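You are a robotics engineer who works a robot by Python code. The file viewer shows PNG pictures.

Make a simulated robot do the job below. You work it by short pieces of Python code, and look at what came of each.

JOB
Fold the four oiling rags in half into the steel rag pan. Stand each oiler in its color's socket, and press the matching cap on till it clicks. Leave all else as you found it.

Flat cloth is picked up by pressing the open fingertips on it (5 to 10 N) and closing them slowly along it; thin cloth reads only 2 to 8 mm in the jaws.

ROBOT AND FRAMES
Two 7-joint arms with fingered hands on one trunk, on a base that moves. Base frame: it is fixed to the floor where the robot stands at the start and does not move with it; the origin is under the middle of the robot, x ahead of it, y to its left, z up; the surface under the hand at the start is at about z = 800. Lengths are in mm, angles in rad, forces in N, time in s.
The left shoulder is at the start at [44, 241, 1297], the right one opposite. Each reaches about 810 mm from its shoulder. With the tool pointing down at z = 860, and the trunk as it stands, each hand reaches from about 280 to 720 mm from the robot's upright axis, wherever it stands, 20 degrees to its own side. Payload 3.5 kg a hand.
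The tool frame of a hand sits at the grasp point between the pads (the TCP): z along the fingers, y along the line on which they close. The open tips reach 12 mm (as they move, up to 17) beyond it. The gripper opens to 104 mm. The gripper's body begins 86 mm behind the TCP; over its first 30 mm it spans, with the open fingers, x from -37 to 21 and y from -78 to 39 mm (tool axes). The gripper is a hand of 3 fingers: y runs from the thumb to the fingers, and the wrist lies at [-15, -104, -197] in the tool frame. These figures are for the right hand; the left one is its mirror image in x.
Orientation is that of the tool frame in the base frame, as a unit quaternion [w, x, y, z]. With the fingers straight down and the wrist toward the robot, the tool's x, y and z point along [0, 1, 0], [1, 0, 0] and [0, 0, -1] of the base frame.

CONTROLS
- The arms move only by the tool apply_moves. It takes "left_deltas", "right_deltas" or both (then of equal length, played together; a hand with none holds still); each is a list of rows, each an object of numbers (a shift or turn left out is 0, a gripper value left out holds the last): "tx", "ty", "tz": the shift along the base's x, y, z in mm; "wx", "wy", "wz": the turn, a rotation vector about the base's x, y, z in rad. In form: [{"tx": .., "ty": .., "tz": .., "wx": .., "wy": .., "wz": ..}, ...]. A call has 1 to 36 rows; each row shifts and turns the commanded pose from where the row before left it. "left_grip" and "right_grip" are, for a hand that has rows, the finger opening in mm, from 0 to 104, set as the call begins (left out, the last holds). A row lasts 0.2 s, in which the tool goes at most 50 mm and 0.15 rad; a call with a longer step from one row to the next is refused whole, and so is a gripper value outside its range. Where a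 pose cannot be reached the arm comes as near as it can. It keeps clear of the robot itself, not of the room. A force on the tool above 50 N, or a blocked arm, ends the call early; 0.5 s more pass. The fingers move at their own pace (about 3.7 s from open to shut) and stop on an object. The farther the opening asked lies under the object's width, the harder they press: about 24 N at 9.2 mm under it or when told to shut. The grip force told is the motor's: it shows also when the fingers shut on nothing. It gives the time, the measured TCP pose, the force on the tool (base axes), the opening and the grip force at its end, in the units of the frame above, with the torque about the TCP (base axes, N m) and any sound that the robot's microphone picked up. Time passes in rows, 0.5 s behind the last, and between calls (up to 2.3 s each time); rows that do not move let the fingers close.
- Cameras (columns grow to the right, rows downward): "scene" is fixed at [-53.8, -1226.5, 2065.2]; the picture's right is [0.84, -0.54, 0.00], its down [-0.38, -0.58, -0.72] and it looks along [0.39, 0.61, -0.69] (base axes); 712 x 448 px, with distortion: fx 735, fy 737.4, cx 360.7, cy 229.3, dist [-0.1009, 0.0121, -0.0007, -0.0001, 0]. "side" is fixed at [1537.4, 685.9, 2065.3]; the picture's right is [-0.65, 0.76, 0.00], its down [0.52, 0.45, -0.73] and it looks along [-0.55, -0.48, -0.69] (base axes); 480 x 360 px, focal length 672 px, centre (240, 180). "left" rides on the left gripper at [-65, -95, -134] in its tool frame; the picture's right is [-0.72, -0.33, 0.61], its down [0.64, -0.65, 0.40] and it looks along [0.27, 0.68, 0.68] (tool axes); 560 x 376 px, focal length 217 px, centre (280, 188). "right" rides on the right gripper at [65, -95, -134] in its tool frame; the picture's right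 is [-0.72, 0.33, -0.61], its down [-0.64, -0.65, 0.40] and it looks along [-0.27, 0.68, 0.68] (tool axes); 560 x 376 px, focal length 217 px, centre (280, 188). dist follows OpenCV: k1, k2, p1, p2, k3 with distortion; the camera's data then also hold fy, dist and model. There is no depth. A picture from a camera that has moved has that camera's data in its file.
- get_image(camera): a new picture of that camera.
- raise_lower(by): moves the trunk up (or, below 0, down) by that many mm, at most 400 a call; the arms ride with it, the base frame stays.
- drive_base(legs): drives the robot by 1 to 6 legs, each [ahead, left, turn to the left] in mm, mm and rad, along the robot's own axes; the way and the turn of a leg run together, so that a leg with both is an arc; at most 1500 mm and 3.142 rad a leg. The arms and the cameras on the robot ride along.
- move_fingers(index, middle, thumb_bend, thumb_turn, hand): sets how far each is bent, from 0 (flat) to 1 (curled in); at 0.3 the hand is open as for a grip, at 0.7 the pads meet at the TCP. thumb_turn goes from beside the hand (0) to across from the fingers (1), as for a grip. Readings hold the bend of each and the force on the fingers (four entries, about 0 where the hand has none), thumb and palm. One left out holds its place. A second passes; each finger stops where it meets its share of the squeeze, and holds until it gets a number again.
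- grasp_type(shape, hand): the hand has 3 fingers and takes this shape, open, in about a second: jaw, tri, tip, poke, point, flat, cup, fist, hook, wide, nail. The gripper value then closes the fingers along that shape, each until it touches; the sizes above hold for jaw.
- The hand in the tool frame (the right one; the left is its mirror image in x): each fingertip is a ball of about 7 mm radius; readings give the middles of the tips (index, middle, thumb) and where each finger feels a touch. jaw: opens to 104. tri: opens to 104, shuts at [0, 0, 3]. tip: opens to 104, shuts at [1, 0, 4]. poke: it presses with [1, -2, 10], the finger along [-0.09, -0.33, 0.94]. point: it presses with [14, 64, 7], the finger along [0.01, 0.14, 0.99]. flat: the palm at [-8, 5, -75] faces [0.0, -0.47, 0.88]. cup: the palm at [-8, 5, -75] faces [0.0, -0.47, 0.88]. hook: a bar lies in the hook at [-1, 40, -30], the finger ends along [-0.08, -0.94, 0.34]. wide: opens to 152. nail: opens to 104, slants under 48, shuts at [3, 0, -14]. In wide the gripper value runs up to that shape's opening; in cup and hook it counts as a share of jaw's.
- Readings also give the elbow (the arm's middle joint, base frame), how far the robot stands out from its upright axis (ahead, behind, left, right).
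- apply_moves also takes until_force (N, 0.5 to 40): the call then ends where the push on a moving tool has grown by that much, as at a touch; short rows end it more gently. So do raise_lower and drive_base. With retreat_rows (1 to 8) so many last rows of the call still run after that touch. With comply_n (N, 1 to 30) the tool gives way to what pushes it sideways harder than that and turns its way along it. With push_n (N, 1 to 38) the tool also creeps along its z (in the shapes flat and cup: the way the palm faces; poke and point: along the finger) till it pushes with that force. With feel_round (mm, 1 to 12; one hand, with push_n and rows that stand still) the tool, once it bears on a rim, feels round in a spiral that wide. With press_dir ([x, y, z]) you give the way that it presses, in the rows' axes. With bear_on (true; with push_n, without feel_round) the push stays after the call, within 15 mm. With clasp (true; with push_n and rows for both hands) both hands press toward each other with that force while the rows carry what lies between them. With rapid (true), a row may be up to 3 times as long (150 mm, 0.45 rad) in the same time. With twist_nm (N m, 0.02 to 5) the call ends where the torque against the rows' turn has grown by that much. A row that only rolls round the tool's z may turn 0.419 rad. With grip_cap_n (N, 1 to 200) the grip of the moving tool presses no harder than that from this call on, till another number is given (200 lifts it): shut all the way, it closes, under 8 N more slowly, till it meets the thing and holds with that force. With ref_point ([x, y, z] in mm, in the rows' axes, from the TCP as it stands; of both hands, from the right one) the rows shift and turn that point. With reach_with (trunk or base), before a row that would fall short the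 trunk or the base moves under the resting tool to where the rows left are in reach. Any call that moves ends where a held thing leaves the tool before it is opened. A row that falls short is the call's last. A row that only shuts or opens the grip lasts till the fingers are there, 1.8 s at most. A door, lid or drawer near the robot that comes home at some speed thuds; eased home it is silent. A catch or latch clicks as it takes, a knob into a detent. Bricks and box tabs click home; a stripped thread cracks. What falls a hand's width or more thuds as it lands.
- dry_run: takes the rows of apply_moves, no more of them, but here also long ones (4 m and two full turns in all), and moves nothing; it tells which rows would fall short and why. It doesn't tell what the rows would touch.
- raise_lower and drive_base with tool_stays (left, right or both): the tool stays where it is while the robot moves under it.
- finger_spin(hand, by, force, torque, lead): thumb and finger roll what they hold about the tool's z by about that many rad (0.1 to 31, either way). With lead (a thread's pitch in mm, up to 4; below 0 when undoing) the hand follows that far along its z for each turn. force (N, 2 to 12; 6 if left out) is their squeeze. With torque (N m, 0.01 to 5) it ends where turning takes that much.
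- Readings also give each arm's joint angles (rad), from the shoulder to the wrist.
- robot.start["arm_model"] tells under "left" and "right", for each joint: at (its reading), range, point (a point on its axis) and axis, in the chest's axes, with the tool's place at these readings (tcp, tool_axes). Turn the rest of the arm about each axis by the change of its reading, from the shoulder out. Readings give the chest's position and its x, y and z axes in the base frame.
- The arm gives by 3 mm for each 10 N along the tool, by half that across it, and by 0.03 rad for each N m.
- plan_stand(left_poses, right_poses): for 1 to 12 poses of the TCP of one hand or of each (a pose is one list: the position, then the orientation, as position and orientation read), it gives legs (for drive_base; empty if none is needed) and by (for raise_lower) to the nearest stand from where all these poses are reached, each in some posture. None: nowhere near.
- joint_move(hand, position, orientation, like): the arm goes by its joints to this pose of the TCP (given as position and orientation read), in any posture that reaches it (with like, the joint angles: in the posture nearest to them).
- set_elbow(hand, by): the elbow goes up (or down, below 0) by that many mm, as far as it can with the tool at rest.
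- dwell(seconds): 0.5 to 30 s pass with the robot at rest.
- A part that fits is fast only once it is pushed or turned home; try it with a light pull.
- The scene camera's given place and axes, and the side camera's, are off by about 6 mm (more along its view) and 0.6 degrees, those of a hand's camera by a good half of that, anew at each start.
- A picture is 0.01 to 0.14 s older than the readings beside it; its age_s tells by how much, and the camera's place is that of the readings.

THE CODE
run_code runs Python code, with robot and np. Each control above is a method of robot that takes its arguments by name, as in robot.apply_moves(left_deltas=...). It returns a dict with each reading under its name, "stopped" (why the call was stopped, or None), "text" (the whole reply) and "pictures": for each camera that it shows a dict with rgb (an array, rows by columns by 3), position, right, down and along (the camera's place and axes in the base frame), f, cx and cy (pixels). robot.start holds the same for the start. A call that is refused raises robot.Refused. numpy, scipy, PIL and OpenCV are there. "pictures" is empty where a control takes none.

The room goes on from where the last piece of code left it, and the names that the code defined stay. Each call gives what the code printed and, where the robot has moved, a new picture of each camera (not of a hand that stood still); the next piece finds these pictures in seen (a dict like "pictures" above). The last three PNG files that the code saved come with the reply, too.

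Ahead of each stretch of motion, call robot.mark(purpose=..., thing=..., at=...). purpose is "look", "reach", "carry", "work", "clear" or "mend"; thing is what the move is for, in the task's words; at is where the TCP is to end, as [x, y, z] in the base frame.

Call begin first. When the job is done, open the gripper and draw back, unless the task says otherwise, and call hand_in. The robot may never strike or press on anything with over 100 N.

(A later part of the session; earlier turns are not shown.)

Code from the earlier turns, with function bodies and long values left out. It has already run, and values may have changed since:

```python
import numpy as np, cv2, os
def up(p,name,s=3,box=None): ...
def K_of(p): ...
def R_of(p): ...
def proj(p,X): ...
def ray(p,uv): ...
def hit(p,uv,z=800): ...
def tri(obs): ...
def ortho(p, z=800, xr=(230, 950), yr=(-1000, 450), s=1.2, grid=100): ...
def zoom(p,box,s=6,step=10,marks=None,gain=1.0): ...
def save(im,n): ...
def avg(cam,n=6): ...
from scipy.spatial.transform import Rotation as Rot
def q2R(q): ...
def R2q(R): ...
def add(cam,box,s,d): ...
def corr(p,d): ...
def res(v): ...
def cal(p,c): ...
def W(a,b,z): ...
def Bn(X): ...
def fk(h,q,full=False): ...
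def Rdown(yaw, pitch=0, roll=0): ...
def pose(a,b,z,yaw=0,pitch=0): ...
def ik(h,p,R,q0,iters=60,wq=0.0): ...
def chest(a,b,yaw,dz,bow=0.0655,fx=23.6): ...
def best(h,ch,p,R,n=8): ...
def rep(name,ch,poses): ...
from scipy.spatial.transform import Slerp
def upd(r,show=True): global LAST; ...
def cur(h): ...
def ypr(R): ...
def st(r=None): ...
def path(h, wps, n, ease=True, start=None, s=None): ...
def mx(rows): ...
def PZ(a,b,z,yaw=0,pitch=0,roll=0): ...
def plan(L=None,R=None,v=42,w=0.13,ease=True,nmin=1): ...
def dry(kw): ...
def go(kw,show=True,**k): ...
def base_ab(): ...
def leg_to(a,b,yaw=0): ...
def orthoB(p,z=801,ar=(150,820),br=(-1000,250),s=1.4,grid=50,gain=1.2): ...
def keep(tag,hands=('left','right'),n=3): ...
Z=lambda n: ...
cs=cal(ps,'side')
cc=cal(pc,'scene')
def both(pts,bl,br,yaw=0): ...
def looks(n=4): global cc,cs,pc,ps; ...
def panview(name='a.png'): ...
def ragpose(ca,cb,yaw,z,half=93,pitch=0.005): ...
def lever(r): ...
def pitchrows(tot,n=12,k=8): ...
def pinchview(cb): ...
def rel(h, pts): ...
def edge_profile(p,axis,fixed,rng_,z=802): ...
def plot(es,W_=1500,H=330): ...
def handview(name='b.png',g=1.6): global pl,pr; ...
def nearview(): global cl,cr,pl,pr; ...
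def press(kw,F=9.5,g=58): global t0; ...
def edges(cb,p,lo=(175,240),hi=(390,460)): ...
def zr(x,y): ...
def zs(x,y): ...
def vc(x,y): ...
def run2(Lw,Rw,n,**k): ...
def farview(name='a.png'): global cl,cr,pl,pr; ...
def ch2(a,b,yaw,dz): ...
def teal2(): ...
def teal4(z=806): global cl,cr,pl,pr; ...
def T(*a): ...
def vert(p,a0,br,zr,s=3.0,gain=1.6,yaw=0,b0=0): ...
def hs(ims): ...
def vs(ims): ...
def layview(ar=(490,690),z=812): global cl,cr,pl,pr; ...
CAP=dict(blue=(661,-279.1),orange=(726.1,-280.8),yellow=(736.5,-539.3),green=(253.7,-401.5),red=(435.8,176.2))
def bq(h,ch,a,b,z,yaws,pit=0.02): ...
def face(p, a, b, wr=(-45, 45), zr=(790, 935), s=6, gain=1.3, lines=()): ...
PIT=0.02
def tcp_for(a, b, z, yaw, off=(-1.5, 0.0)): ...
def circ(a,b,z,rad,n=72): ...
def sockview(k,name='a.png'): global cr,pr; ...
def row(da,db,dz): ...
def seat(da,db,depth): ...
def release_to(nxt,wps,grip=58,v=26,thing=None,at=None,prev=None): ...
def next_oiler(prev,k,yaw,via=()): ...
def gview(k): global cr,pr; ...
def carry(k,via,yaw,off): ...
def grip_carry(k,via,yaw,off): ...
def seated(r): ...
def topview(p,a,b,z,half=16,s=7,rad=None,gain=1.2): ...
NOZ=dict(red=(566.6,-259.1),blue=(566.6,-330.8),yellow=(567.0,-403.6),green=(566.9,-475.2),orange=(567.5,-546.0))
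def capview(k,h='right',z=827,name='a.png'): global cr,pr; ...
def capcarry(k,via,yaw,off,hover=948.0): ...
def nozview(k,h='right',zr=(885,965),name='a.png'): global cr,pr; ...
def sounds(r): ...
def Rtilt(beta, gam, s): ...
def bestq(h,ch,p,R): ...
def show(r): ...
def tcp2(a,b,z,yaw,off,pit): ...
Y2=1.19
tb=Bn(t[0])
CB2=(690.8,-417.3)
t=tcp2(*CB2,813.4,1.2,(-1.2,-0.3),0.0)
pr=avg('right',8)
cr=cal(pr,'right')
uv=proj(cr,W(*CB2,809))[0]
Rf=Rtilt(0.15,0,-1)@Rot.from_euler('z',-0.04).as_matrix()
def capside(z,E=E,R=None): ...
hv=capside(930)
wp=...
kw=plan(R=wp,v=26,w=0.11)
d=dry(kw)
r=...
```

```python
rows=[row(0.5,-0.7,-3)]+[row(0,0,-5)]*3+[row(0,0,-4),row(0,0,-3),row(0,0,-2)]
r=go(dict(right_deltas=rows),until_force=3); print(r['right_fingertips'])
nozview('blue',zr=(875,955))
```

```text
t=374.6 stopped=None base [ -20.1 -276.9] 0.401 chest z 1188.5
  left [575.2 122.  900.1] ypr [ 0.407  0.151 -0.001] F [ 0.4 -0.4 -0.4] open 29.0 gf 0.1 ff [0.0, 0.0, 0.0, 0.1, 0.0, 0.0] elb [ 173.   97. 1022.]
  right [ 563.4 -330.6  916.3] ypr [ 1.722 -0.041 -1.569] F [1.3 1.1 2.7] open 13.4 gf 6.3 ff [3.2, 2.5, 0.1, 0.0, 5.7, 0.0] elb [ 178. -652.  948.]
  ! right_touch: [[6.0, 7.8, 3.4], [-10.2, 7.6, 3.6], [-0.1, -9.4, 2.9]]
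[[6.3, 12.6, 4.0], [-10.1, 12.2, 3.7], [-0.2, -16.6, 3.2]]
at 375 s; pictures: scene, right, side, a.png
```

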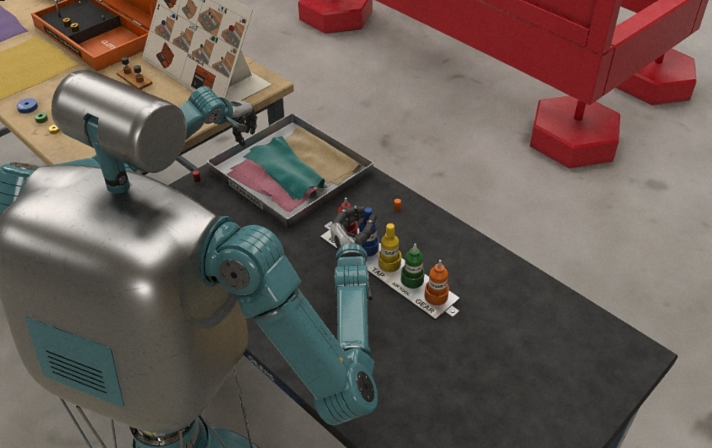

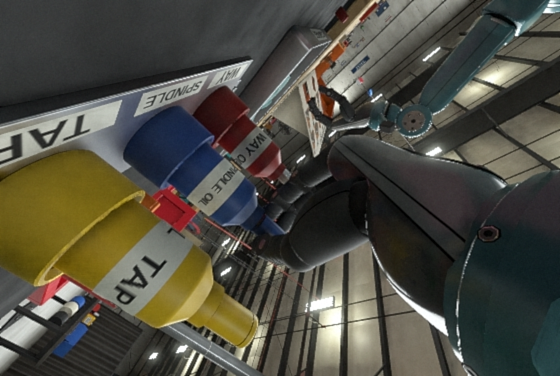

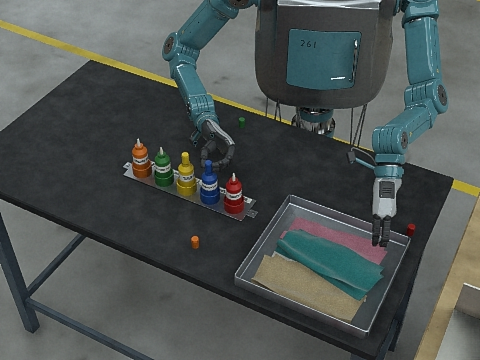

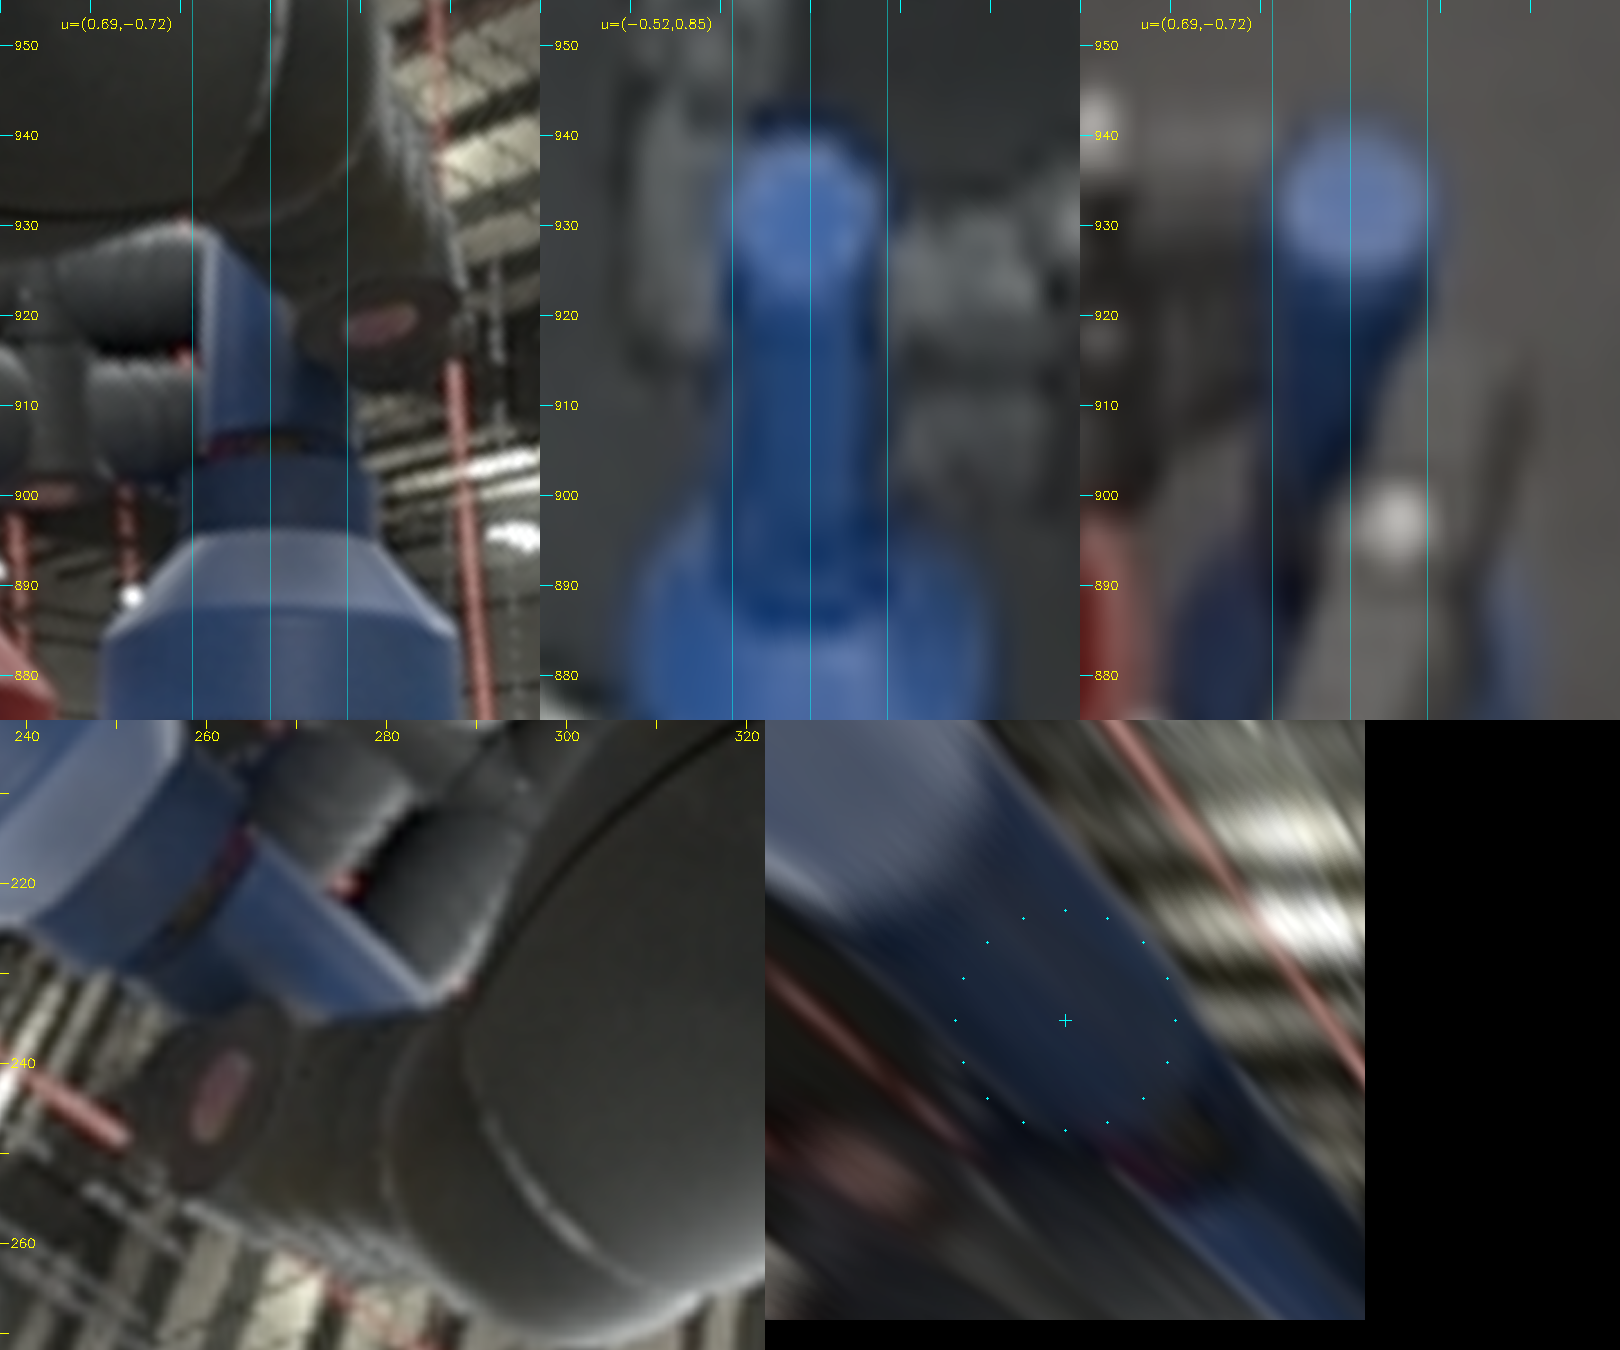

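```python
NOZ['blue']=(567.1,-331.3)
YP=0.7
tgt=tcp_for(*NOZ['blue'],945.0,YP,(-2.2,1.5))
robot.mark(purpose='work',thing='blue cap',at=list(tgt[0]-[0,0,5]))
p0,R0=cur('right')
kw=plan(R=[(p0+W(-1,0,38),R0)],v=14)
kw['right_deltas']=Z(2)+kw['right_deltas']
r=go(kw,right_grip=28,grip_cap_n=200)
p0,R0=cur('right')
Rm=Slerp([0,1],Rot.from_matrix([R0,tgt[1]]))([0.3,0.93]).as_matrix()
kw=plan(R=[(tgt[0]+[0,0,18],Rm[0]),(tgt[0]+[0,0,12],Rm[1]),tgt],v=20,w=0.135); d=dry(kw)
if 'every row' in d['text']:
    r=go(kw,right_grip=0); print(r['right_fingertips'])
    nozview('blue')
```

```text
t=377.1 stopped=None base [ -20.1 -276.9] 0.401 chest z 1188.5
  left [575.1 122.  900.1] ypr [ 0.407  0.151 -0.001] F [ 0.9 -0.5 -0.2] open 29.0 gf 0.0 ff [0.0, 0.0, 0.1, 0.0, 0.0, 0.0] elb [ 173.   97. 1022.]
  right [ 562.  -330.7  954.1] ypr [ 1.722 -0.041 -1.567] F [1.2 1.2 1. ] open 26.2 gf 0.0 ff [0.0, 0.0, 0.0, 0.0, 0.0, 0.0] elb [ 179. -654.  949.]
DRY n=16: every row is in reach
right fingertips at the last pose, as now bent (base frame): [[630.0, -179.0, 941.0], [643.0, -188.0, 941.0], [609.0, -216.0, 941.0]]
t=380.8 stopped=None base [ -20.2 -276.9] 0.401 chest z 1188.6
  left [575.  122.  899.9] ypr [ 0.407  0.151 -0.001] F [ 0.6 -0.8 -0.6] open 29.0 gf 0.2 ff [0.0, 0.0, 0.1, 0.0, 0.0, 0.0] elb [ 173.   97. 1022.]
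  right [ 564.5 -330.3  945. ] ypr [0.701 0.018 0.004] F [0.3 0.4 0.2] open 0.0 gf 2.9 ff [0.1, 0.0, 0.0, 0.0, 0.0, 0.0] elb [ 313. -483.  937.]
[[7.0, 4.7, 4.7], [-11.1, 4.8, 3.5], [-0.8, -3.8, 3.5]]
at 381 s; pictures: scene, right, side, a.png
```

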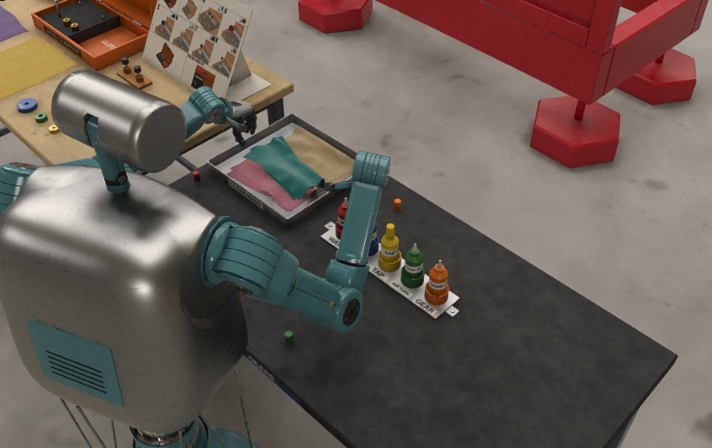

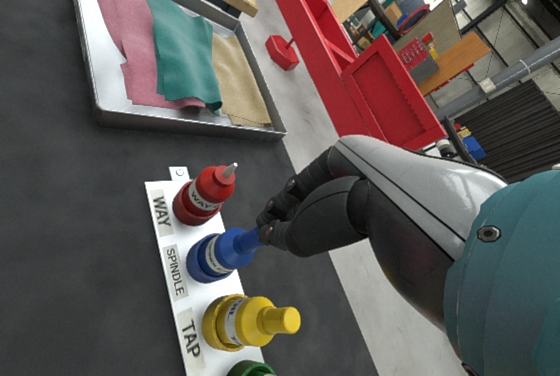

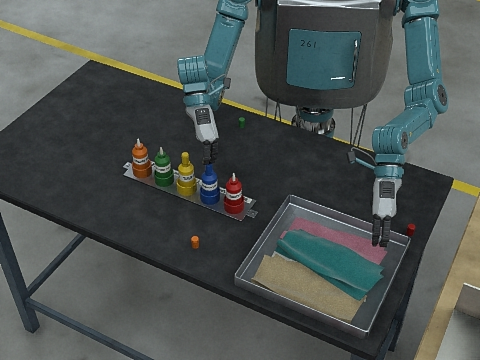

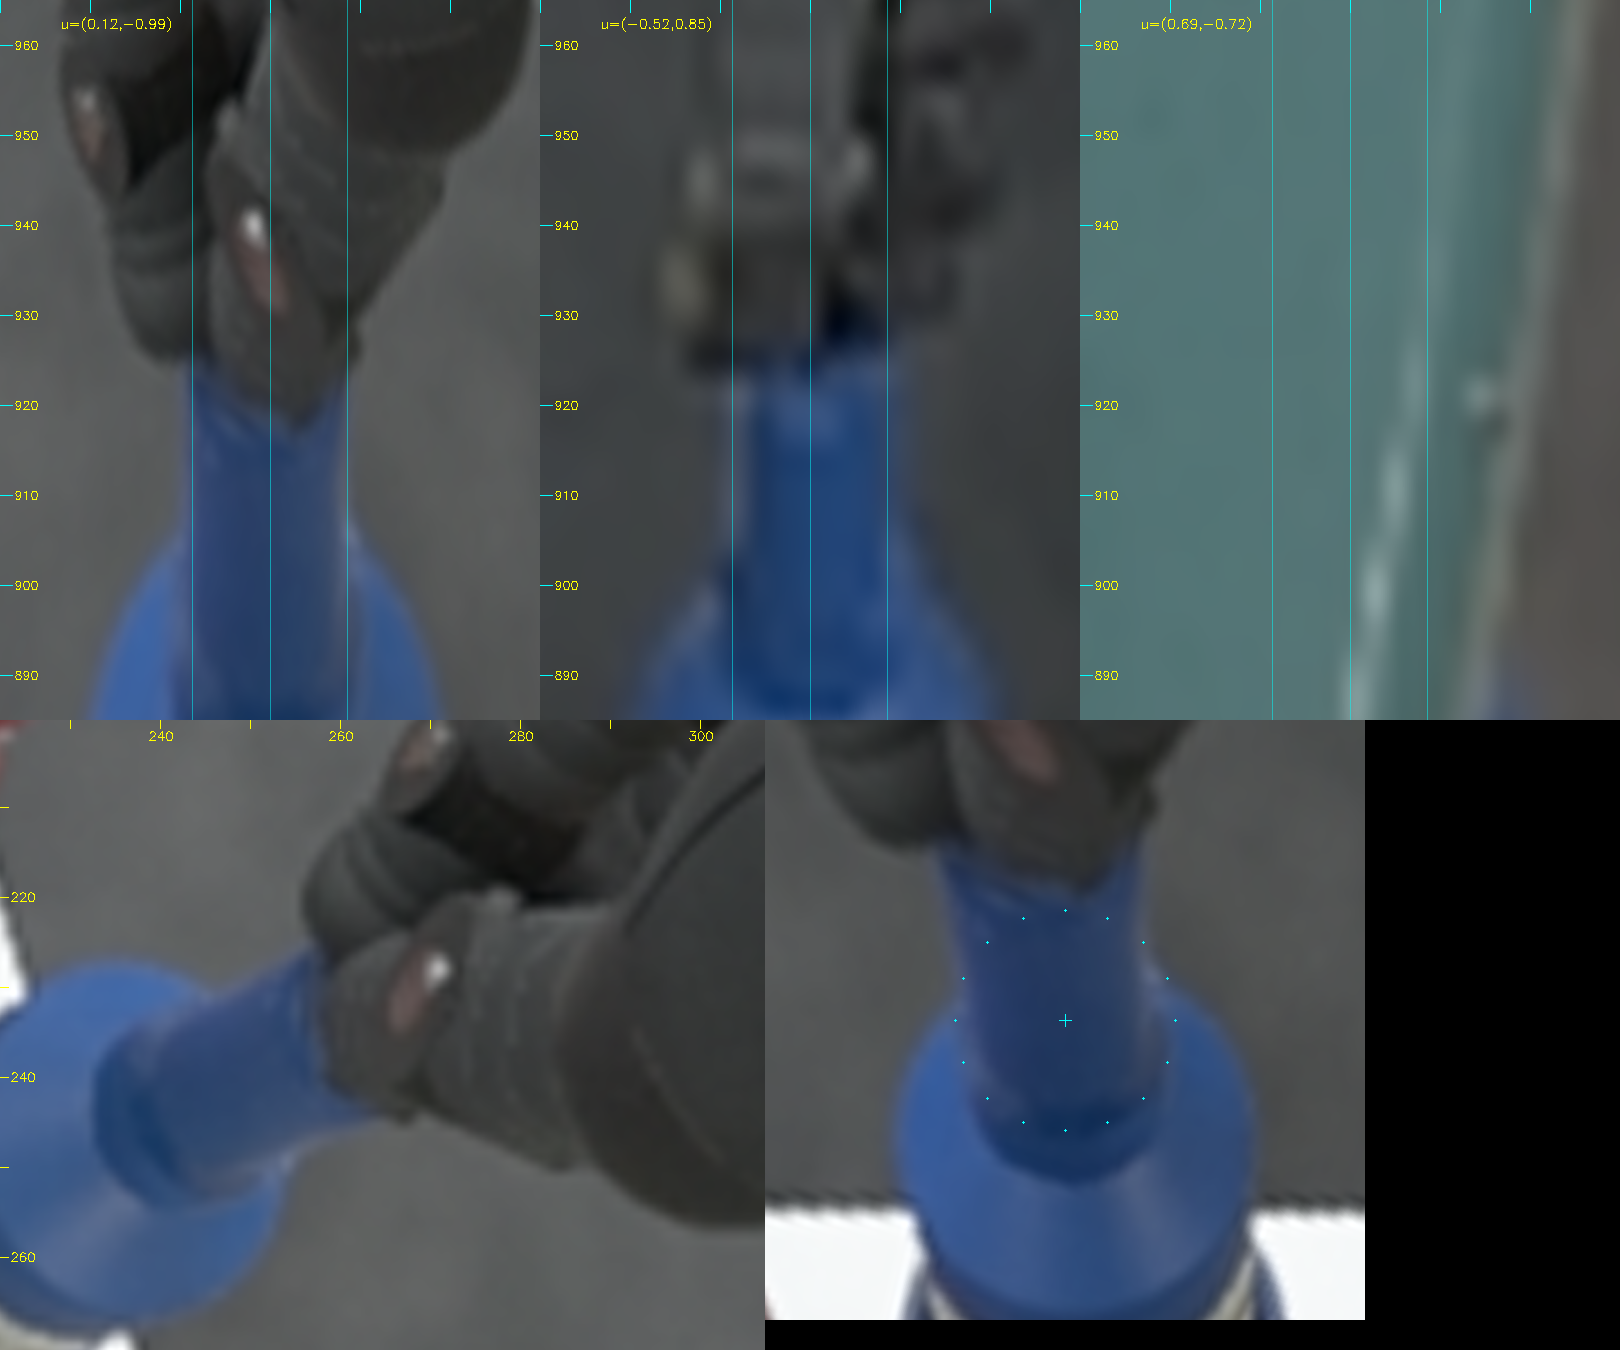

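```python
r=go(dict(right_deltas=Z(8)),push_n=35,press_dir=[0,0,-1]); print(r['right_fingertips'],r.get('heard'))
nozview('blue')
```

```text
t=382.5 stopped=None base [ -20.2 -276.9] 0.401 chest z 1188.9
  left [572.8 121.9 901.1] ypr [ 0.407  0.155 -0.004] F [ 1.1 -0.6 -0.6] open 29.0 gf 0.1 ff [0.0, 0.0, 0.1, 0.0, 0.1, 0.1] elb [ 173.   96. 1022.]
  right [ 563.9 -329.6  940.1] ypr [ 0.699  0.034 -0.006] F [-5.3 -1.5 34. ] open 0.0 gf 5.1 ff [0.0, 5.8, 0.0, 0.0, 30.1, 0.0] elb [ 307. -485.  934.]
  ! right_touch: [-, [-6.7, 0.7, 8.7], [-2.1, -6.6, 9.8]]
  ! heard: snap
[[5.8, 3.1, 3.3], [-10.9, 4.2, 1.9], [-1.6, -5.5, 3.0]] snap
at 383 s; pictures: scene, right, side, a.png
```

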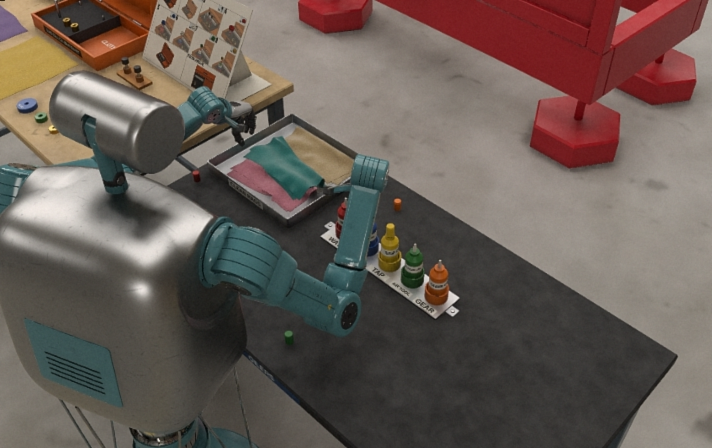

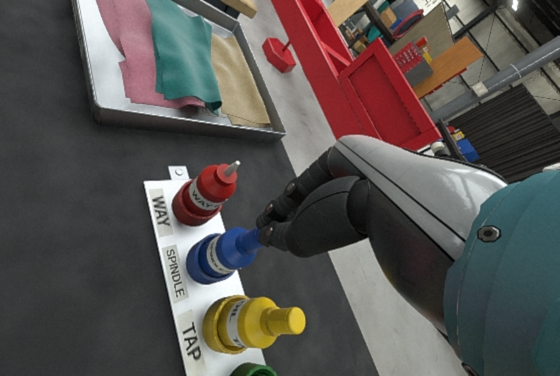

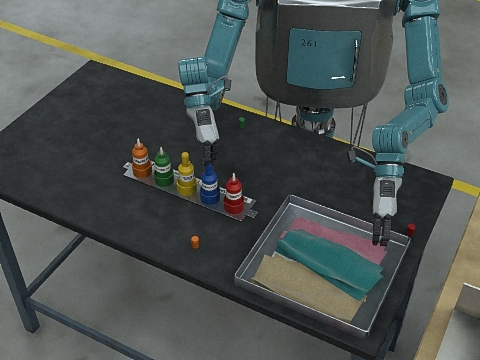

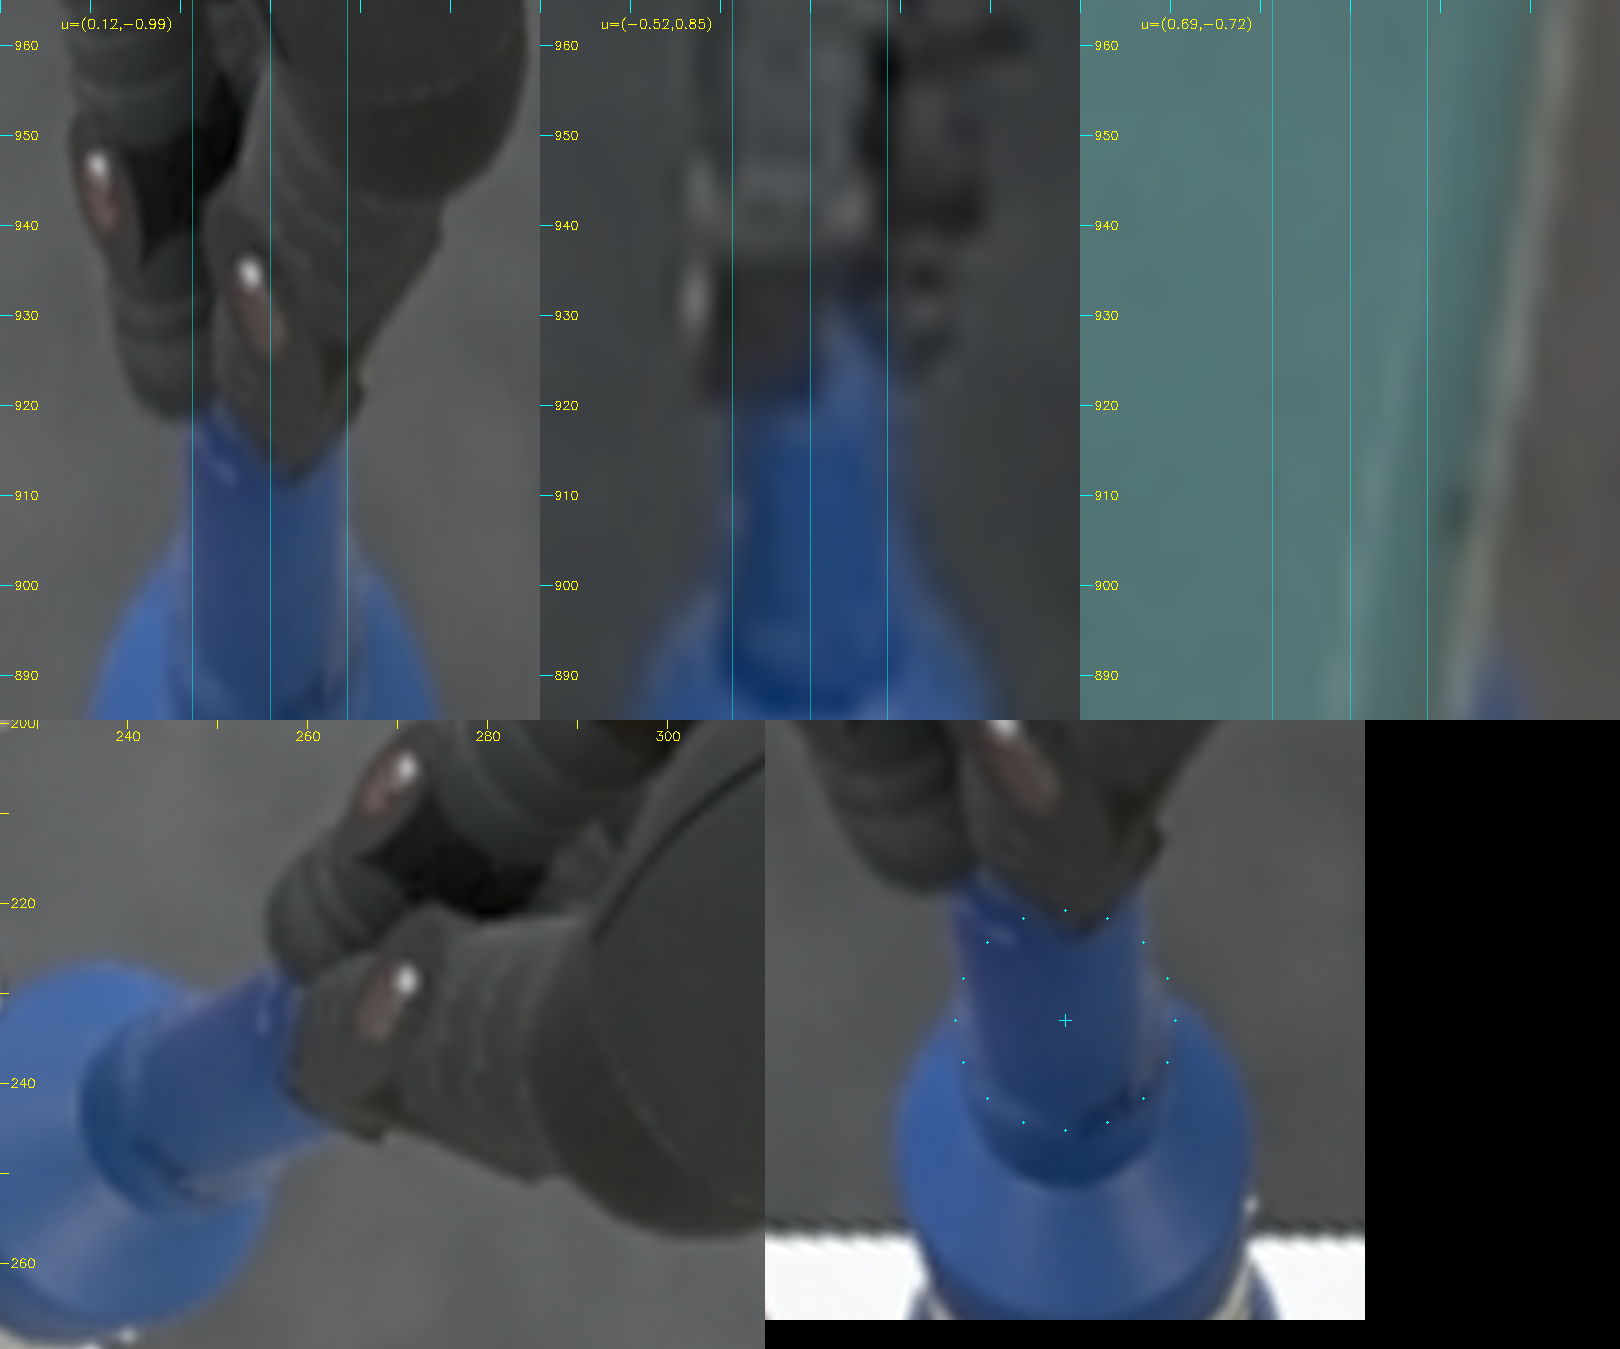

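```python
robot.mark(purpose='clear',thing='blue cap',at=list(cur('right')[0]+[0,0,14]))
r=go(dict(right_deltas=[row(0,0,8),row(0,0,10),row(0,0,12)]))
YO=0.45
t=tcp_for(*CAP['orange'],821.3,YO,(-2.0,0.5)); tb=Bn(t[0])
robot.mark(purpose='reach',thing='orange cap',at=list(t[0]))
kw=plan(R=[PZ(615,-314,958,0.62,PIT),PZ(tb[0]-14,tb[1]-5,915,YO,PIT),PZ(tb[0],tb[1],848,YO,PIT)],v=28); d=dry(kw)
if 'every row' in d['text']:
    r=go(kw,right_grip=34)
    capview('orange')
```

```text
t=383.6 stopped=None base [ -20.2 -276.9] 0.401 chest z 1188.6
  left [575.2 122.1 900.8] ypr [ 0.407  0.154 -0.002] F [ 0.6 -0.8 -0.3] open 29.0 gf 0.0 ff [0.0, 0.0, 0.0, 0.0, 0.0, 0.0] elb [ 173.   97. 1022.]
  right [ 564.5 -330.2  952.8] ypr [ 0.699  0.018 -0.002] F [0.  0.9 0.3] open 0.0 gf 9.1 ff [0.0, 0.1, 0.0, 0.0, 0.0, 0.0] elb [ 318. -483.  941.]
DRY n=12: every row is in reach
right fingertips at the last pose, as now bent (base frame): [[766.0, -108.0, 844.0], [779.0, -120.0, 845.0], [766.0, -119.0, 844.0]]
t=386.4 stopped=None base [ -20.1 -276.9] 0.401 chest z 1189.3
  left [575.2 122.  900.1] ypr [ 0.407  0.151 -0.001] F [ 0.6 -0.7 -0.4] open 29.0 gf 0.0 ff [0.1, 0.1, 0.1, 0.0, 0.0, 0.0] elb [ 173.   96. 1023.]
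  right [ 725.6 -279.   847.7] ypr [0.453 0.021 0.001] F [0.2 1.  0.8] open 33.8 gf 0.2 ff [0.1, 0.0, 0.1, 0.0, 0.0, 0.0] elb [ 374. -433.  998.]
at 386 s; pictures: scene, right, side, a.png
```

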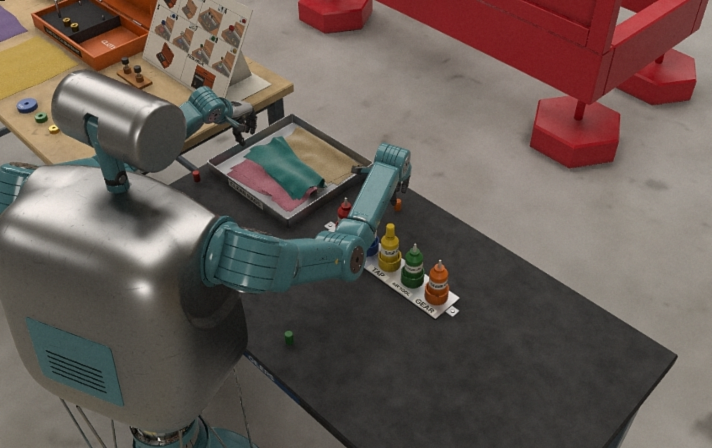

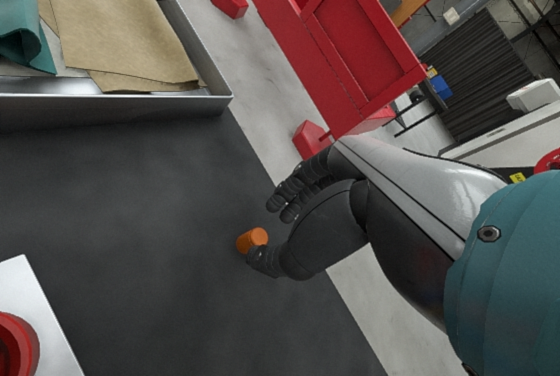

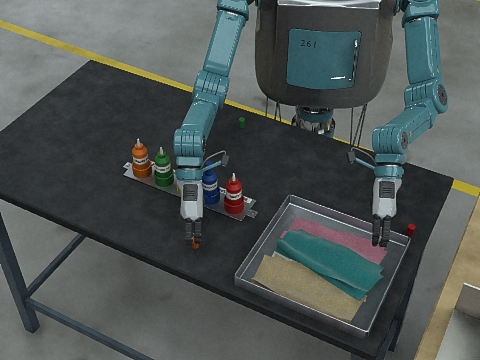

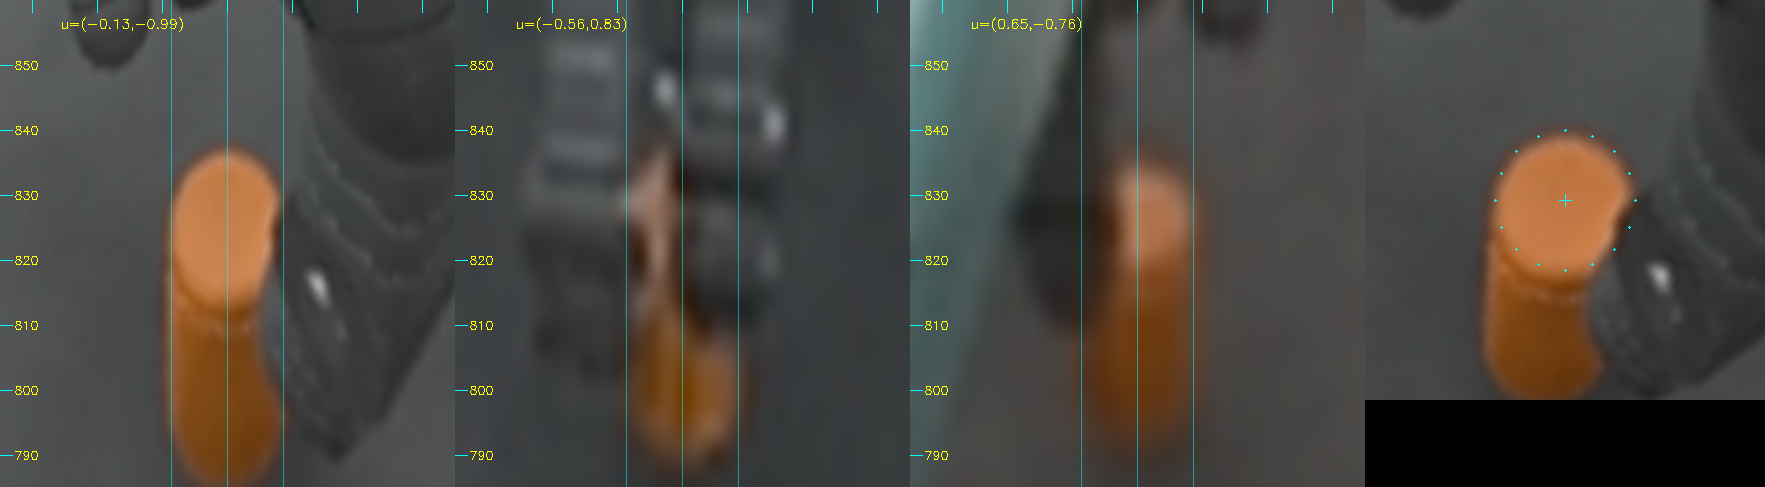

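```python
CAP['orange']=(726.2,-280.7)
t=tcp_for(*CAP['orange'],821.3,YO,(-2.0,0.5))
r=go(plan(R=[t],v=12),until_force=5)
if not r['stopped']:
    r=go(dict(right_deltas=Z(4)),right_grip=0,grip_cap_n=6); print(r['right_fingertips'],r['right_touch'])
capview('orange')
```

```text
t=387.9 stopped=None base [ -20.1 -276.9] 0.401 chest z 1189.3
  left [575.2 122.  900.1] ypr [ 0.407  0.151 -0.001] F [ 0.5 -0.5  0. ] open 29.0 gf 0.1 ff [0.0, 0.0, 0.0, 0.0, 0.0, 0.1] elb [ 173.   96. 1023.]
  right [ 725.5 -279.4  822.1] ypr [ 0.453  0.021 -0.001] F [-0.   0.7  0.9] open 33.8 gf 0.1 ff [0.0, 0.0, 0.0, 0.0, 0.1, 0.0] elb [ 371. -433.  994.]
t=390.7 stopped=None base [ -20.1 -276.9] 0.401 chest z 1189.3
  left [575.1 122.  900.1] ypr [ 0.407  0.151 -0.001] F [ 0.5 -0.6 -0.5] open 29.0 gf 0.0 ff [0.0, 0.1, 0.0, 0.1, 0.0, 0.1] elb [ 173.   96. 1023.]
  right [ 724.2 -279.4  822.1] ypr [ 0.453  0.022 -0.   ] F [1.4 0.8 3.1] open 8.8 gf 5.3 ff [3.6, 3.1, 0.1, 0.1, 4.9, 0.1] elb [ 370. -433.  993.]
  ! right_touch: [[2.7, 6.9, 4.5], [-7.8, 6.7, 4.5], [0.5, -9.4, 2.4]]
[[6.2, 11.3, 3.9], [-10.4, 11.2, 4.0], [1.6, -15.1, 3.5]] [[2.7, 6.9, 4.5], [-7.8, 6.7, 4.5], [0.5, -9.4, 2.4]]
at 391 s; pictures: scene, right, side, a.png
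```

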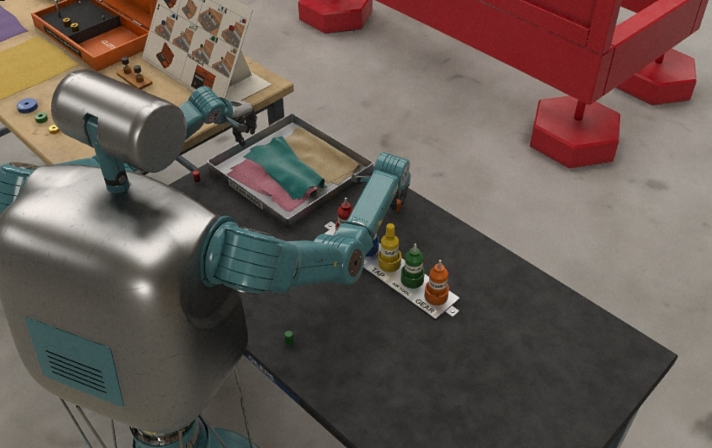

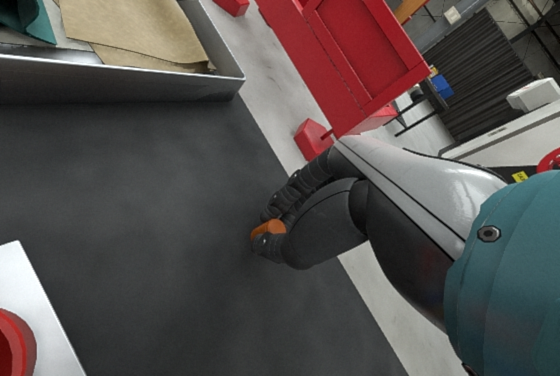

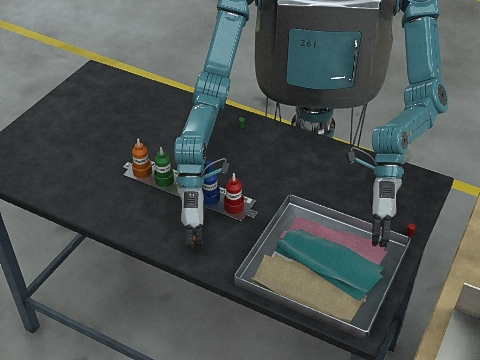

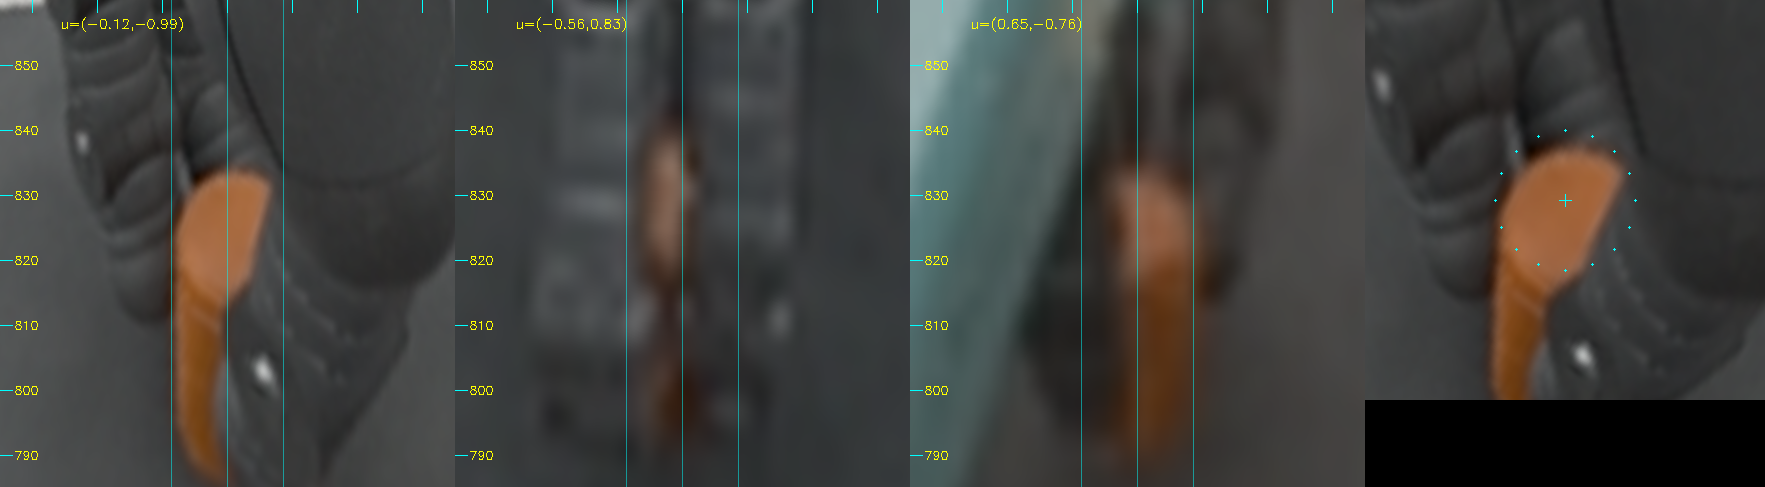

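```python
YO2=0.6
tg=tcp_for(*NOZ['orange'],948,YO2,(-2.3,-0.5))
robot.mark(purpose='carry',thing='orange cap',at=list(tg[0]-[0,0,25]))
kw=plan(R=[PZ(723,-283,840,YO,PIT),PZ(705,-370,860,0.48,PIT),PZ(675,-470,890,0.52,PIT)],v=26); d=dry(kw)
if 'every row' in d['text']:
    r=go(kw); print(r['right_fingertips'],r['right_joint angles'])
    pr=avg('right',6); cr=cal(pr,'right'); save(zoom(pr,(230,190,320,270),8,gain=1.5),'a.png')
```

```text
DRY n=13: every row is in reach
right fingertips at the last pose, as now bent (base frame): [[766.0, -299.0, 885.0], [777.0, -312.0, 885.0], [750.0, -320.0, 886.0]]
t=393.8 stopped=None base [ -20.1 -276.9] 0.401 chest z 1189.3
  left [575.1 122.  900.1] ypr [ 0.407  0.151 -0.001] F [ 0.8 -0.9 -0.4] open 29.0 gf 0.1 ff [0.0, 0.1, 0.0, 0.0, 0.0, 0.1] elb [ 173.   96. 1023.]
  right [ 675.  -469.7  889.4] ypr [0.513 0.02  0.   ] F [0.5 1.  0.4] open 9.1 gf 4.0 ff [2.5, 2.3, 0.0, 0.0, 4.3, 0.0] elb [ 333. -564.  973.]
  ! right_touch: [[3.1, 6.6, 3.5], [-8.3, 7.4, 4.2], [0.1, -9.1, 3.4]]
[[6.2, 11.3, 3.9], [-10.4, 11.2, 4.0], [-0.4, -14.4, 3.2]] [0.611, 0.555, 0.209, 1.496, 0.651, -1.442, -0.314]
at 394 s; pictures: scene, right, side, a.png
```

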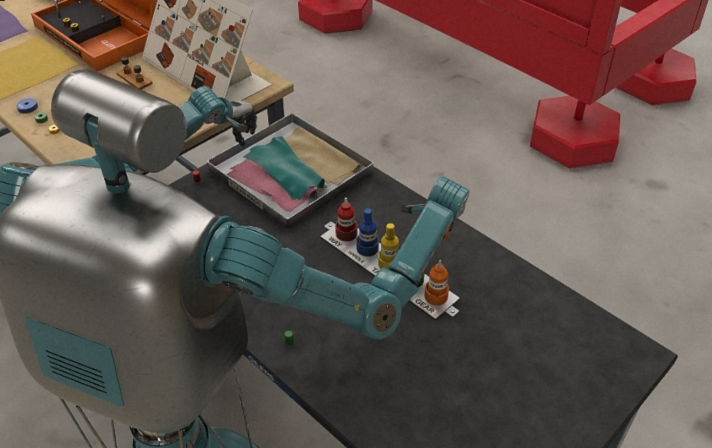

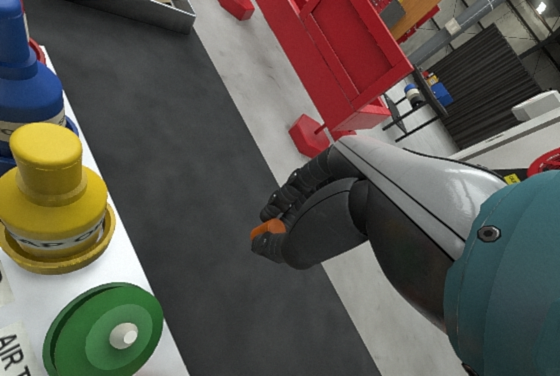

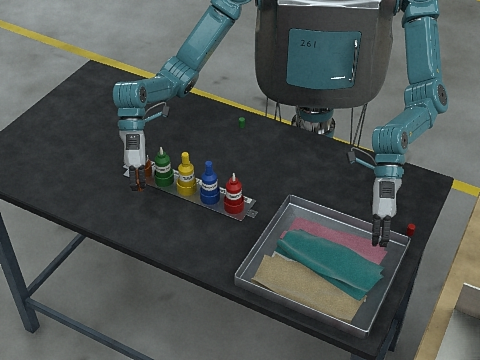

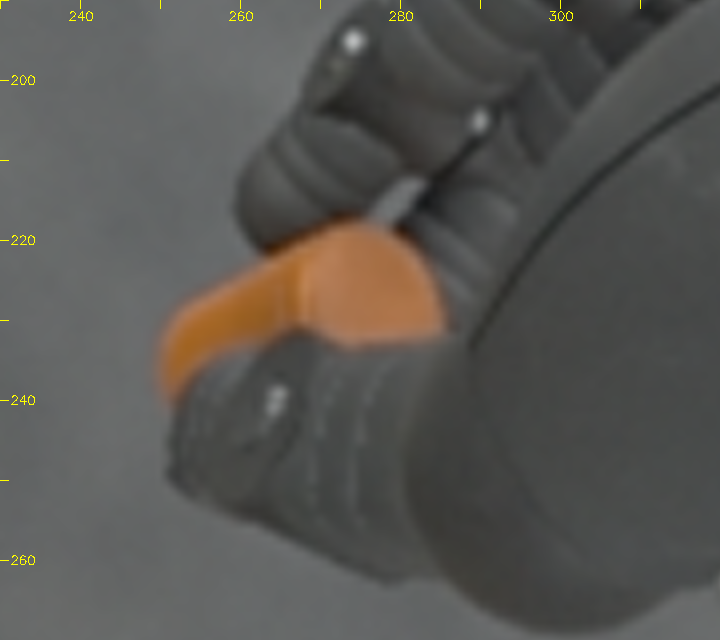

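```python
kw=plan(R=[PZ(650,-500,938,0.55,PIT),PZ(605,-530,956,0.58,PIT),tg],v=24); d=dry(kw)
if 'every row' in d['text']:
    r=go(kw); print(r['right_fingertips'],Bn(tg[0]))
    nozview('orange')
```

```text
DRY n=9: every row is in reach
right fingertips at the last pose, as now bent (base frame): [[676.0, -395.0, 944.0], [688.0, -407.0, 944.0], [663.0, -418.0, 945.0]]
t=396.1 stopped=None base [ -20.1 -276.9] 0.401 chest z 1188.7
  left [575.1 122.1 900.1] ypr [ 0.407  0.151 -0.001] F [ 0.4 -0.6 -0.4] open 29.0 gf 0.0 ff [0.1, 0.1, 0.1, 0.0, 0.1, 0.0] elb [ 173.   97. 1022.]
  right [ 567.4 -544.3  947.5] ypr [ 0.603  0.02  -0.001] F [-0.2  0.7  0.9] open 9.1 gf 4.4 ff [2.6, 2.2, 0.0, 0.0, 4.4, 0.0] elb [ 274. -623.  962.]
  ! right_touch: [[2.5, 6.8, 4.5], [-8.1, 7.2, 3.8], [-0.2, -9.3, 2.9]]
[[6.2, 11.3, 3.9], [-10.4, 11.2, 4.0], [-0.4, -14.4, 3.2]] [ 567.11399012 -544.41940685  948.        ]
at 396 s; pictures: scene, right, side, a.png
```

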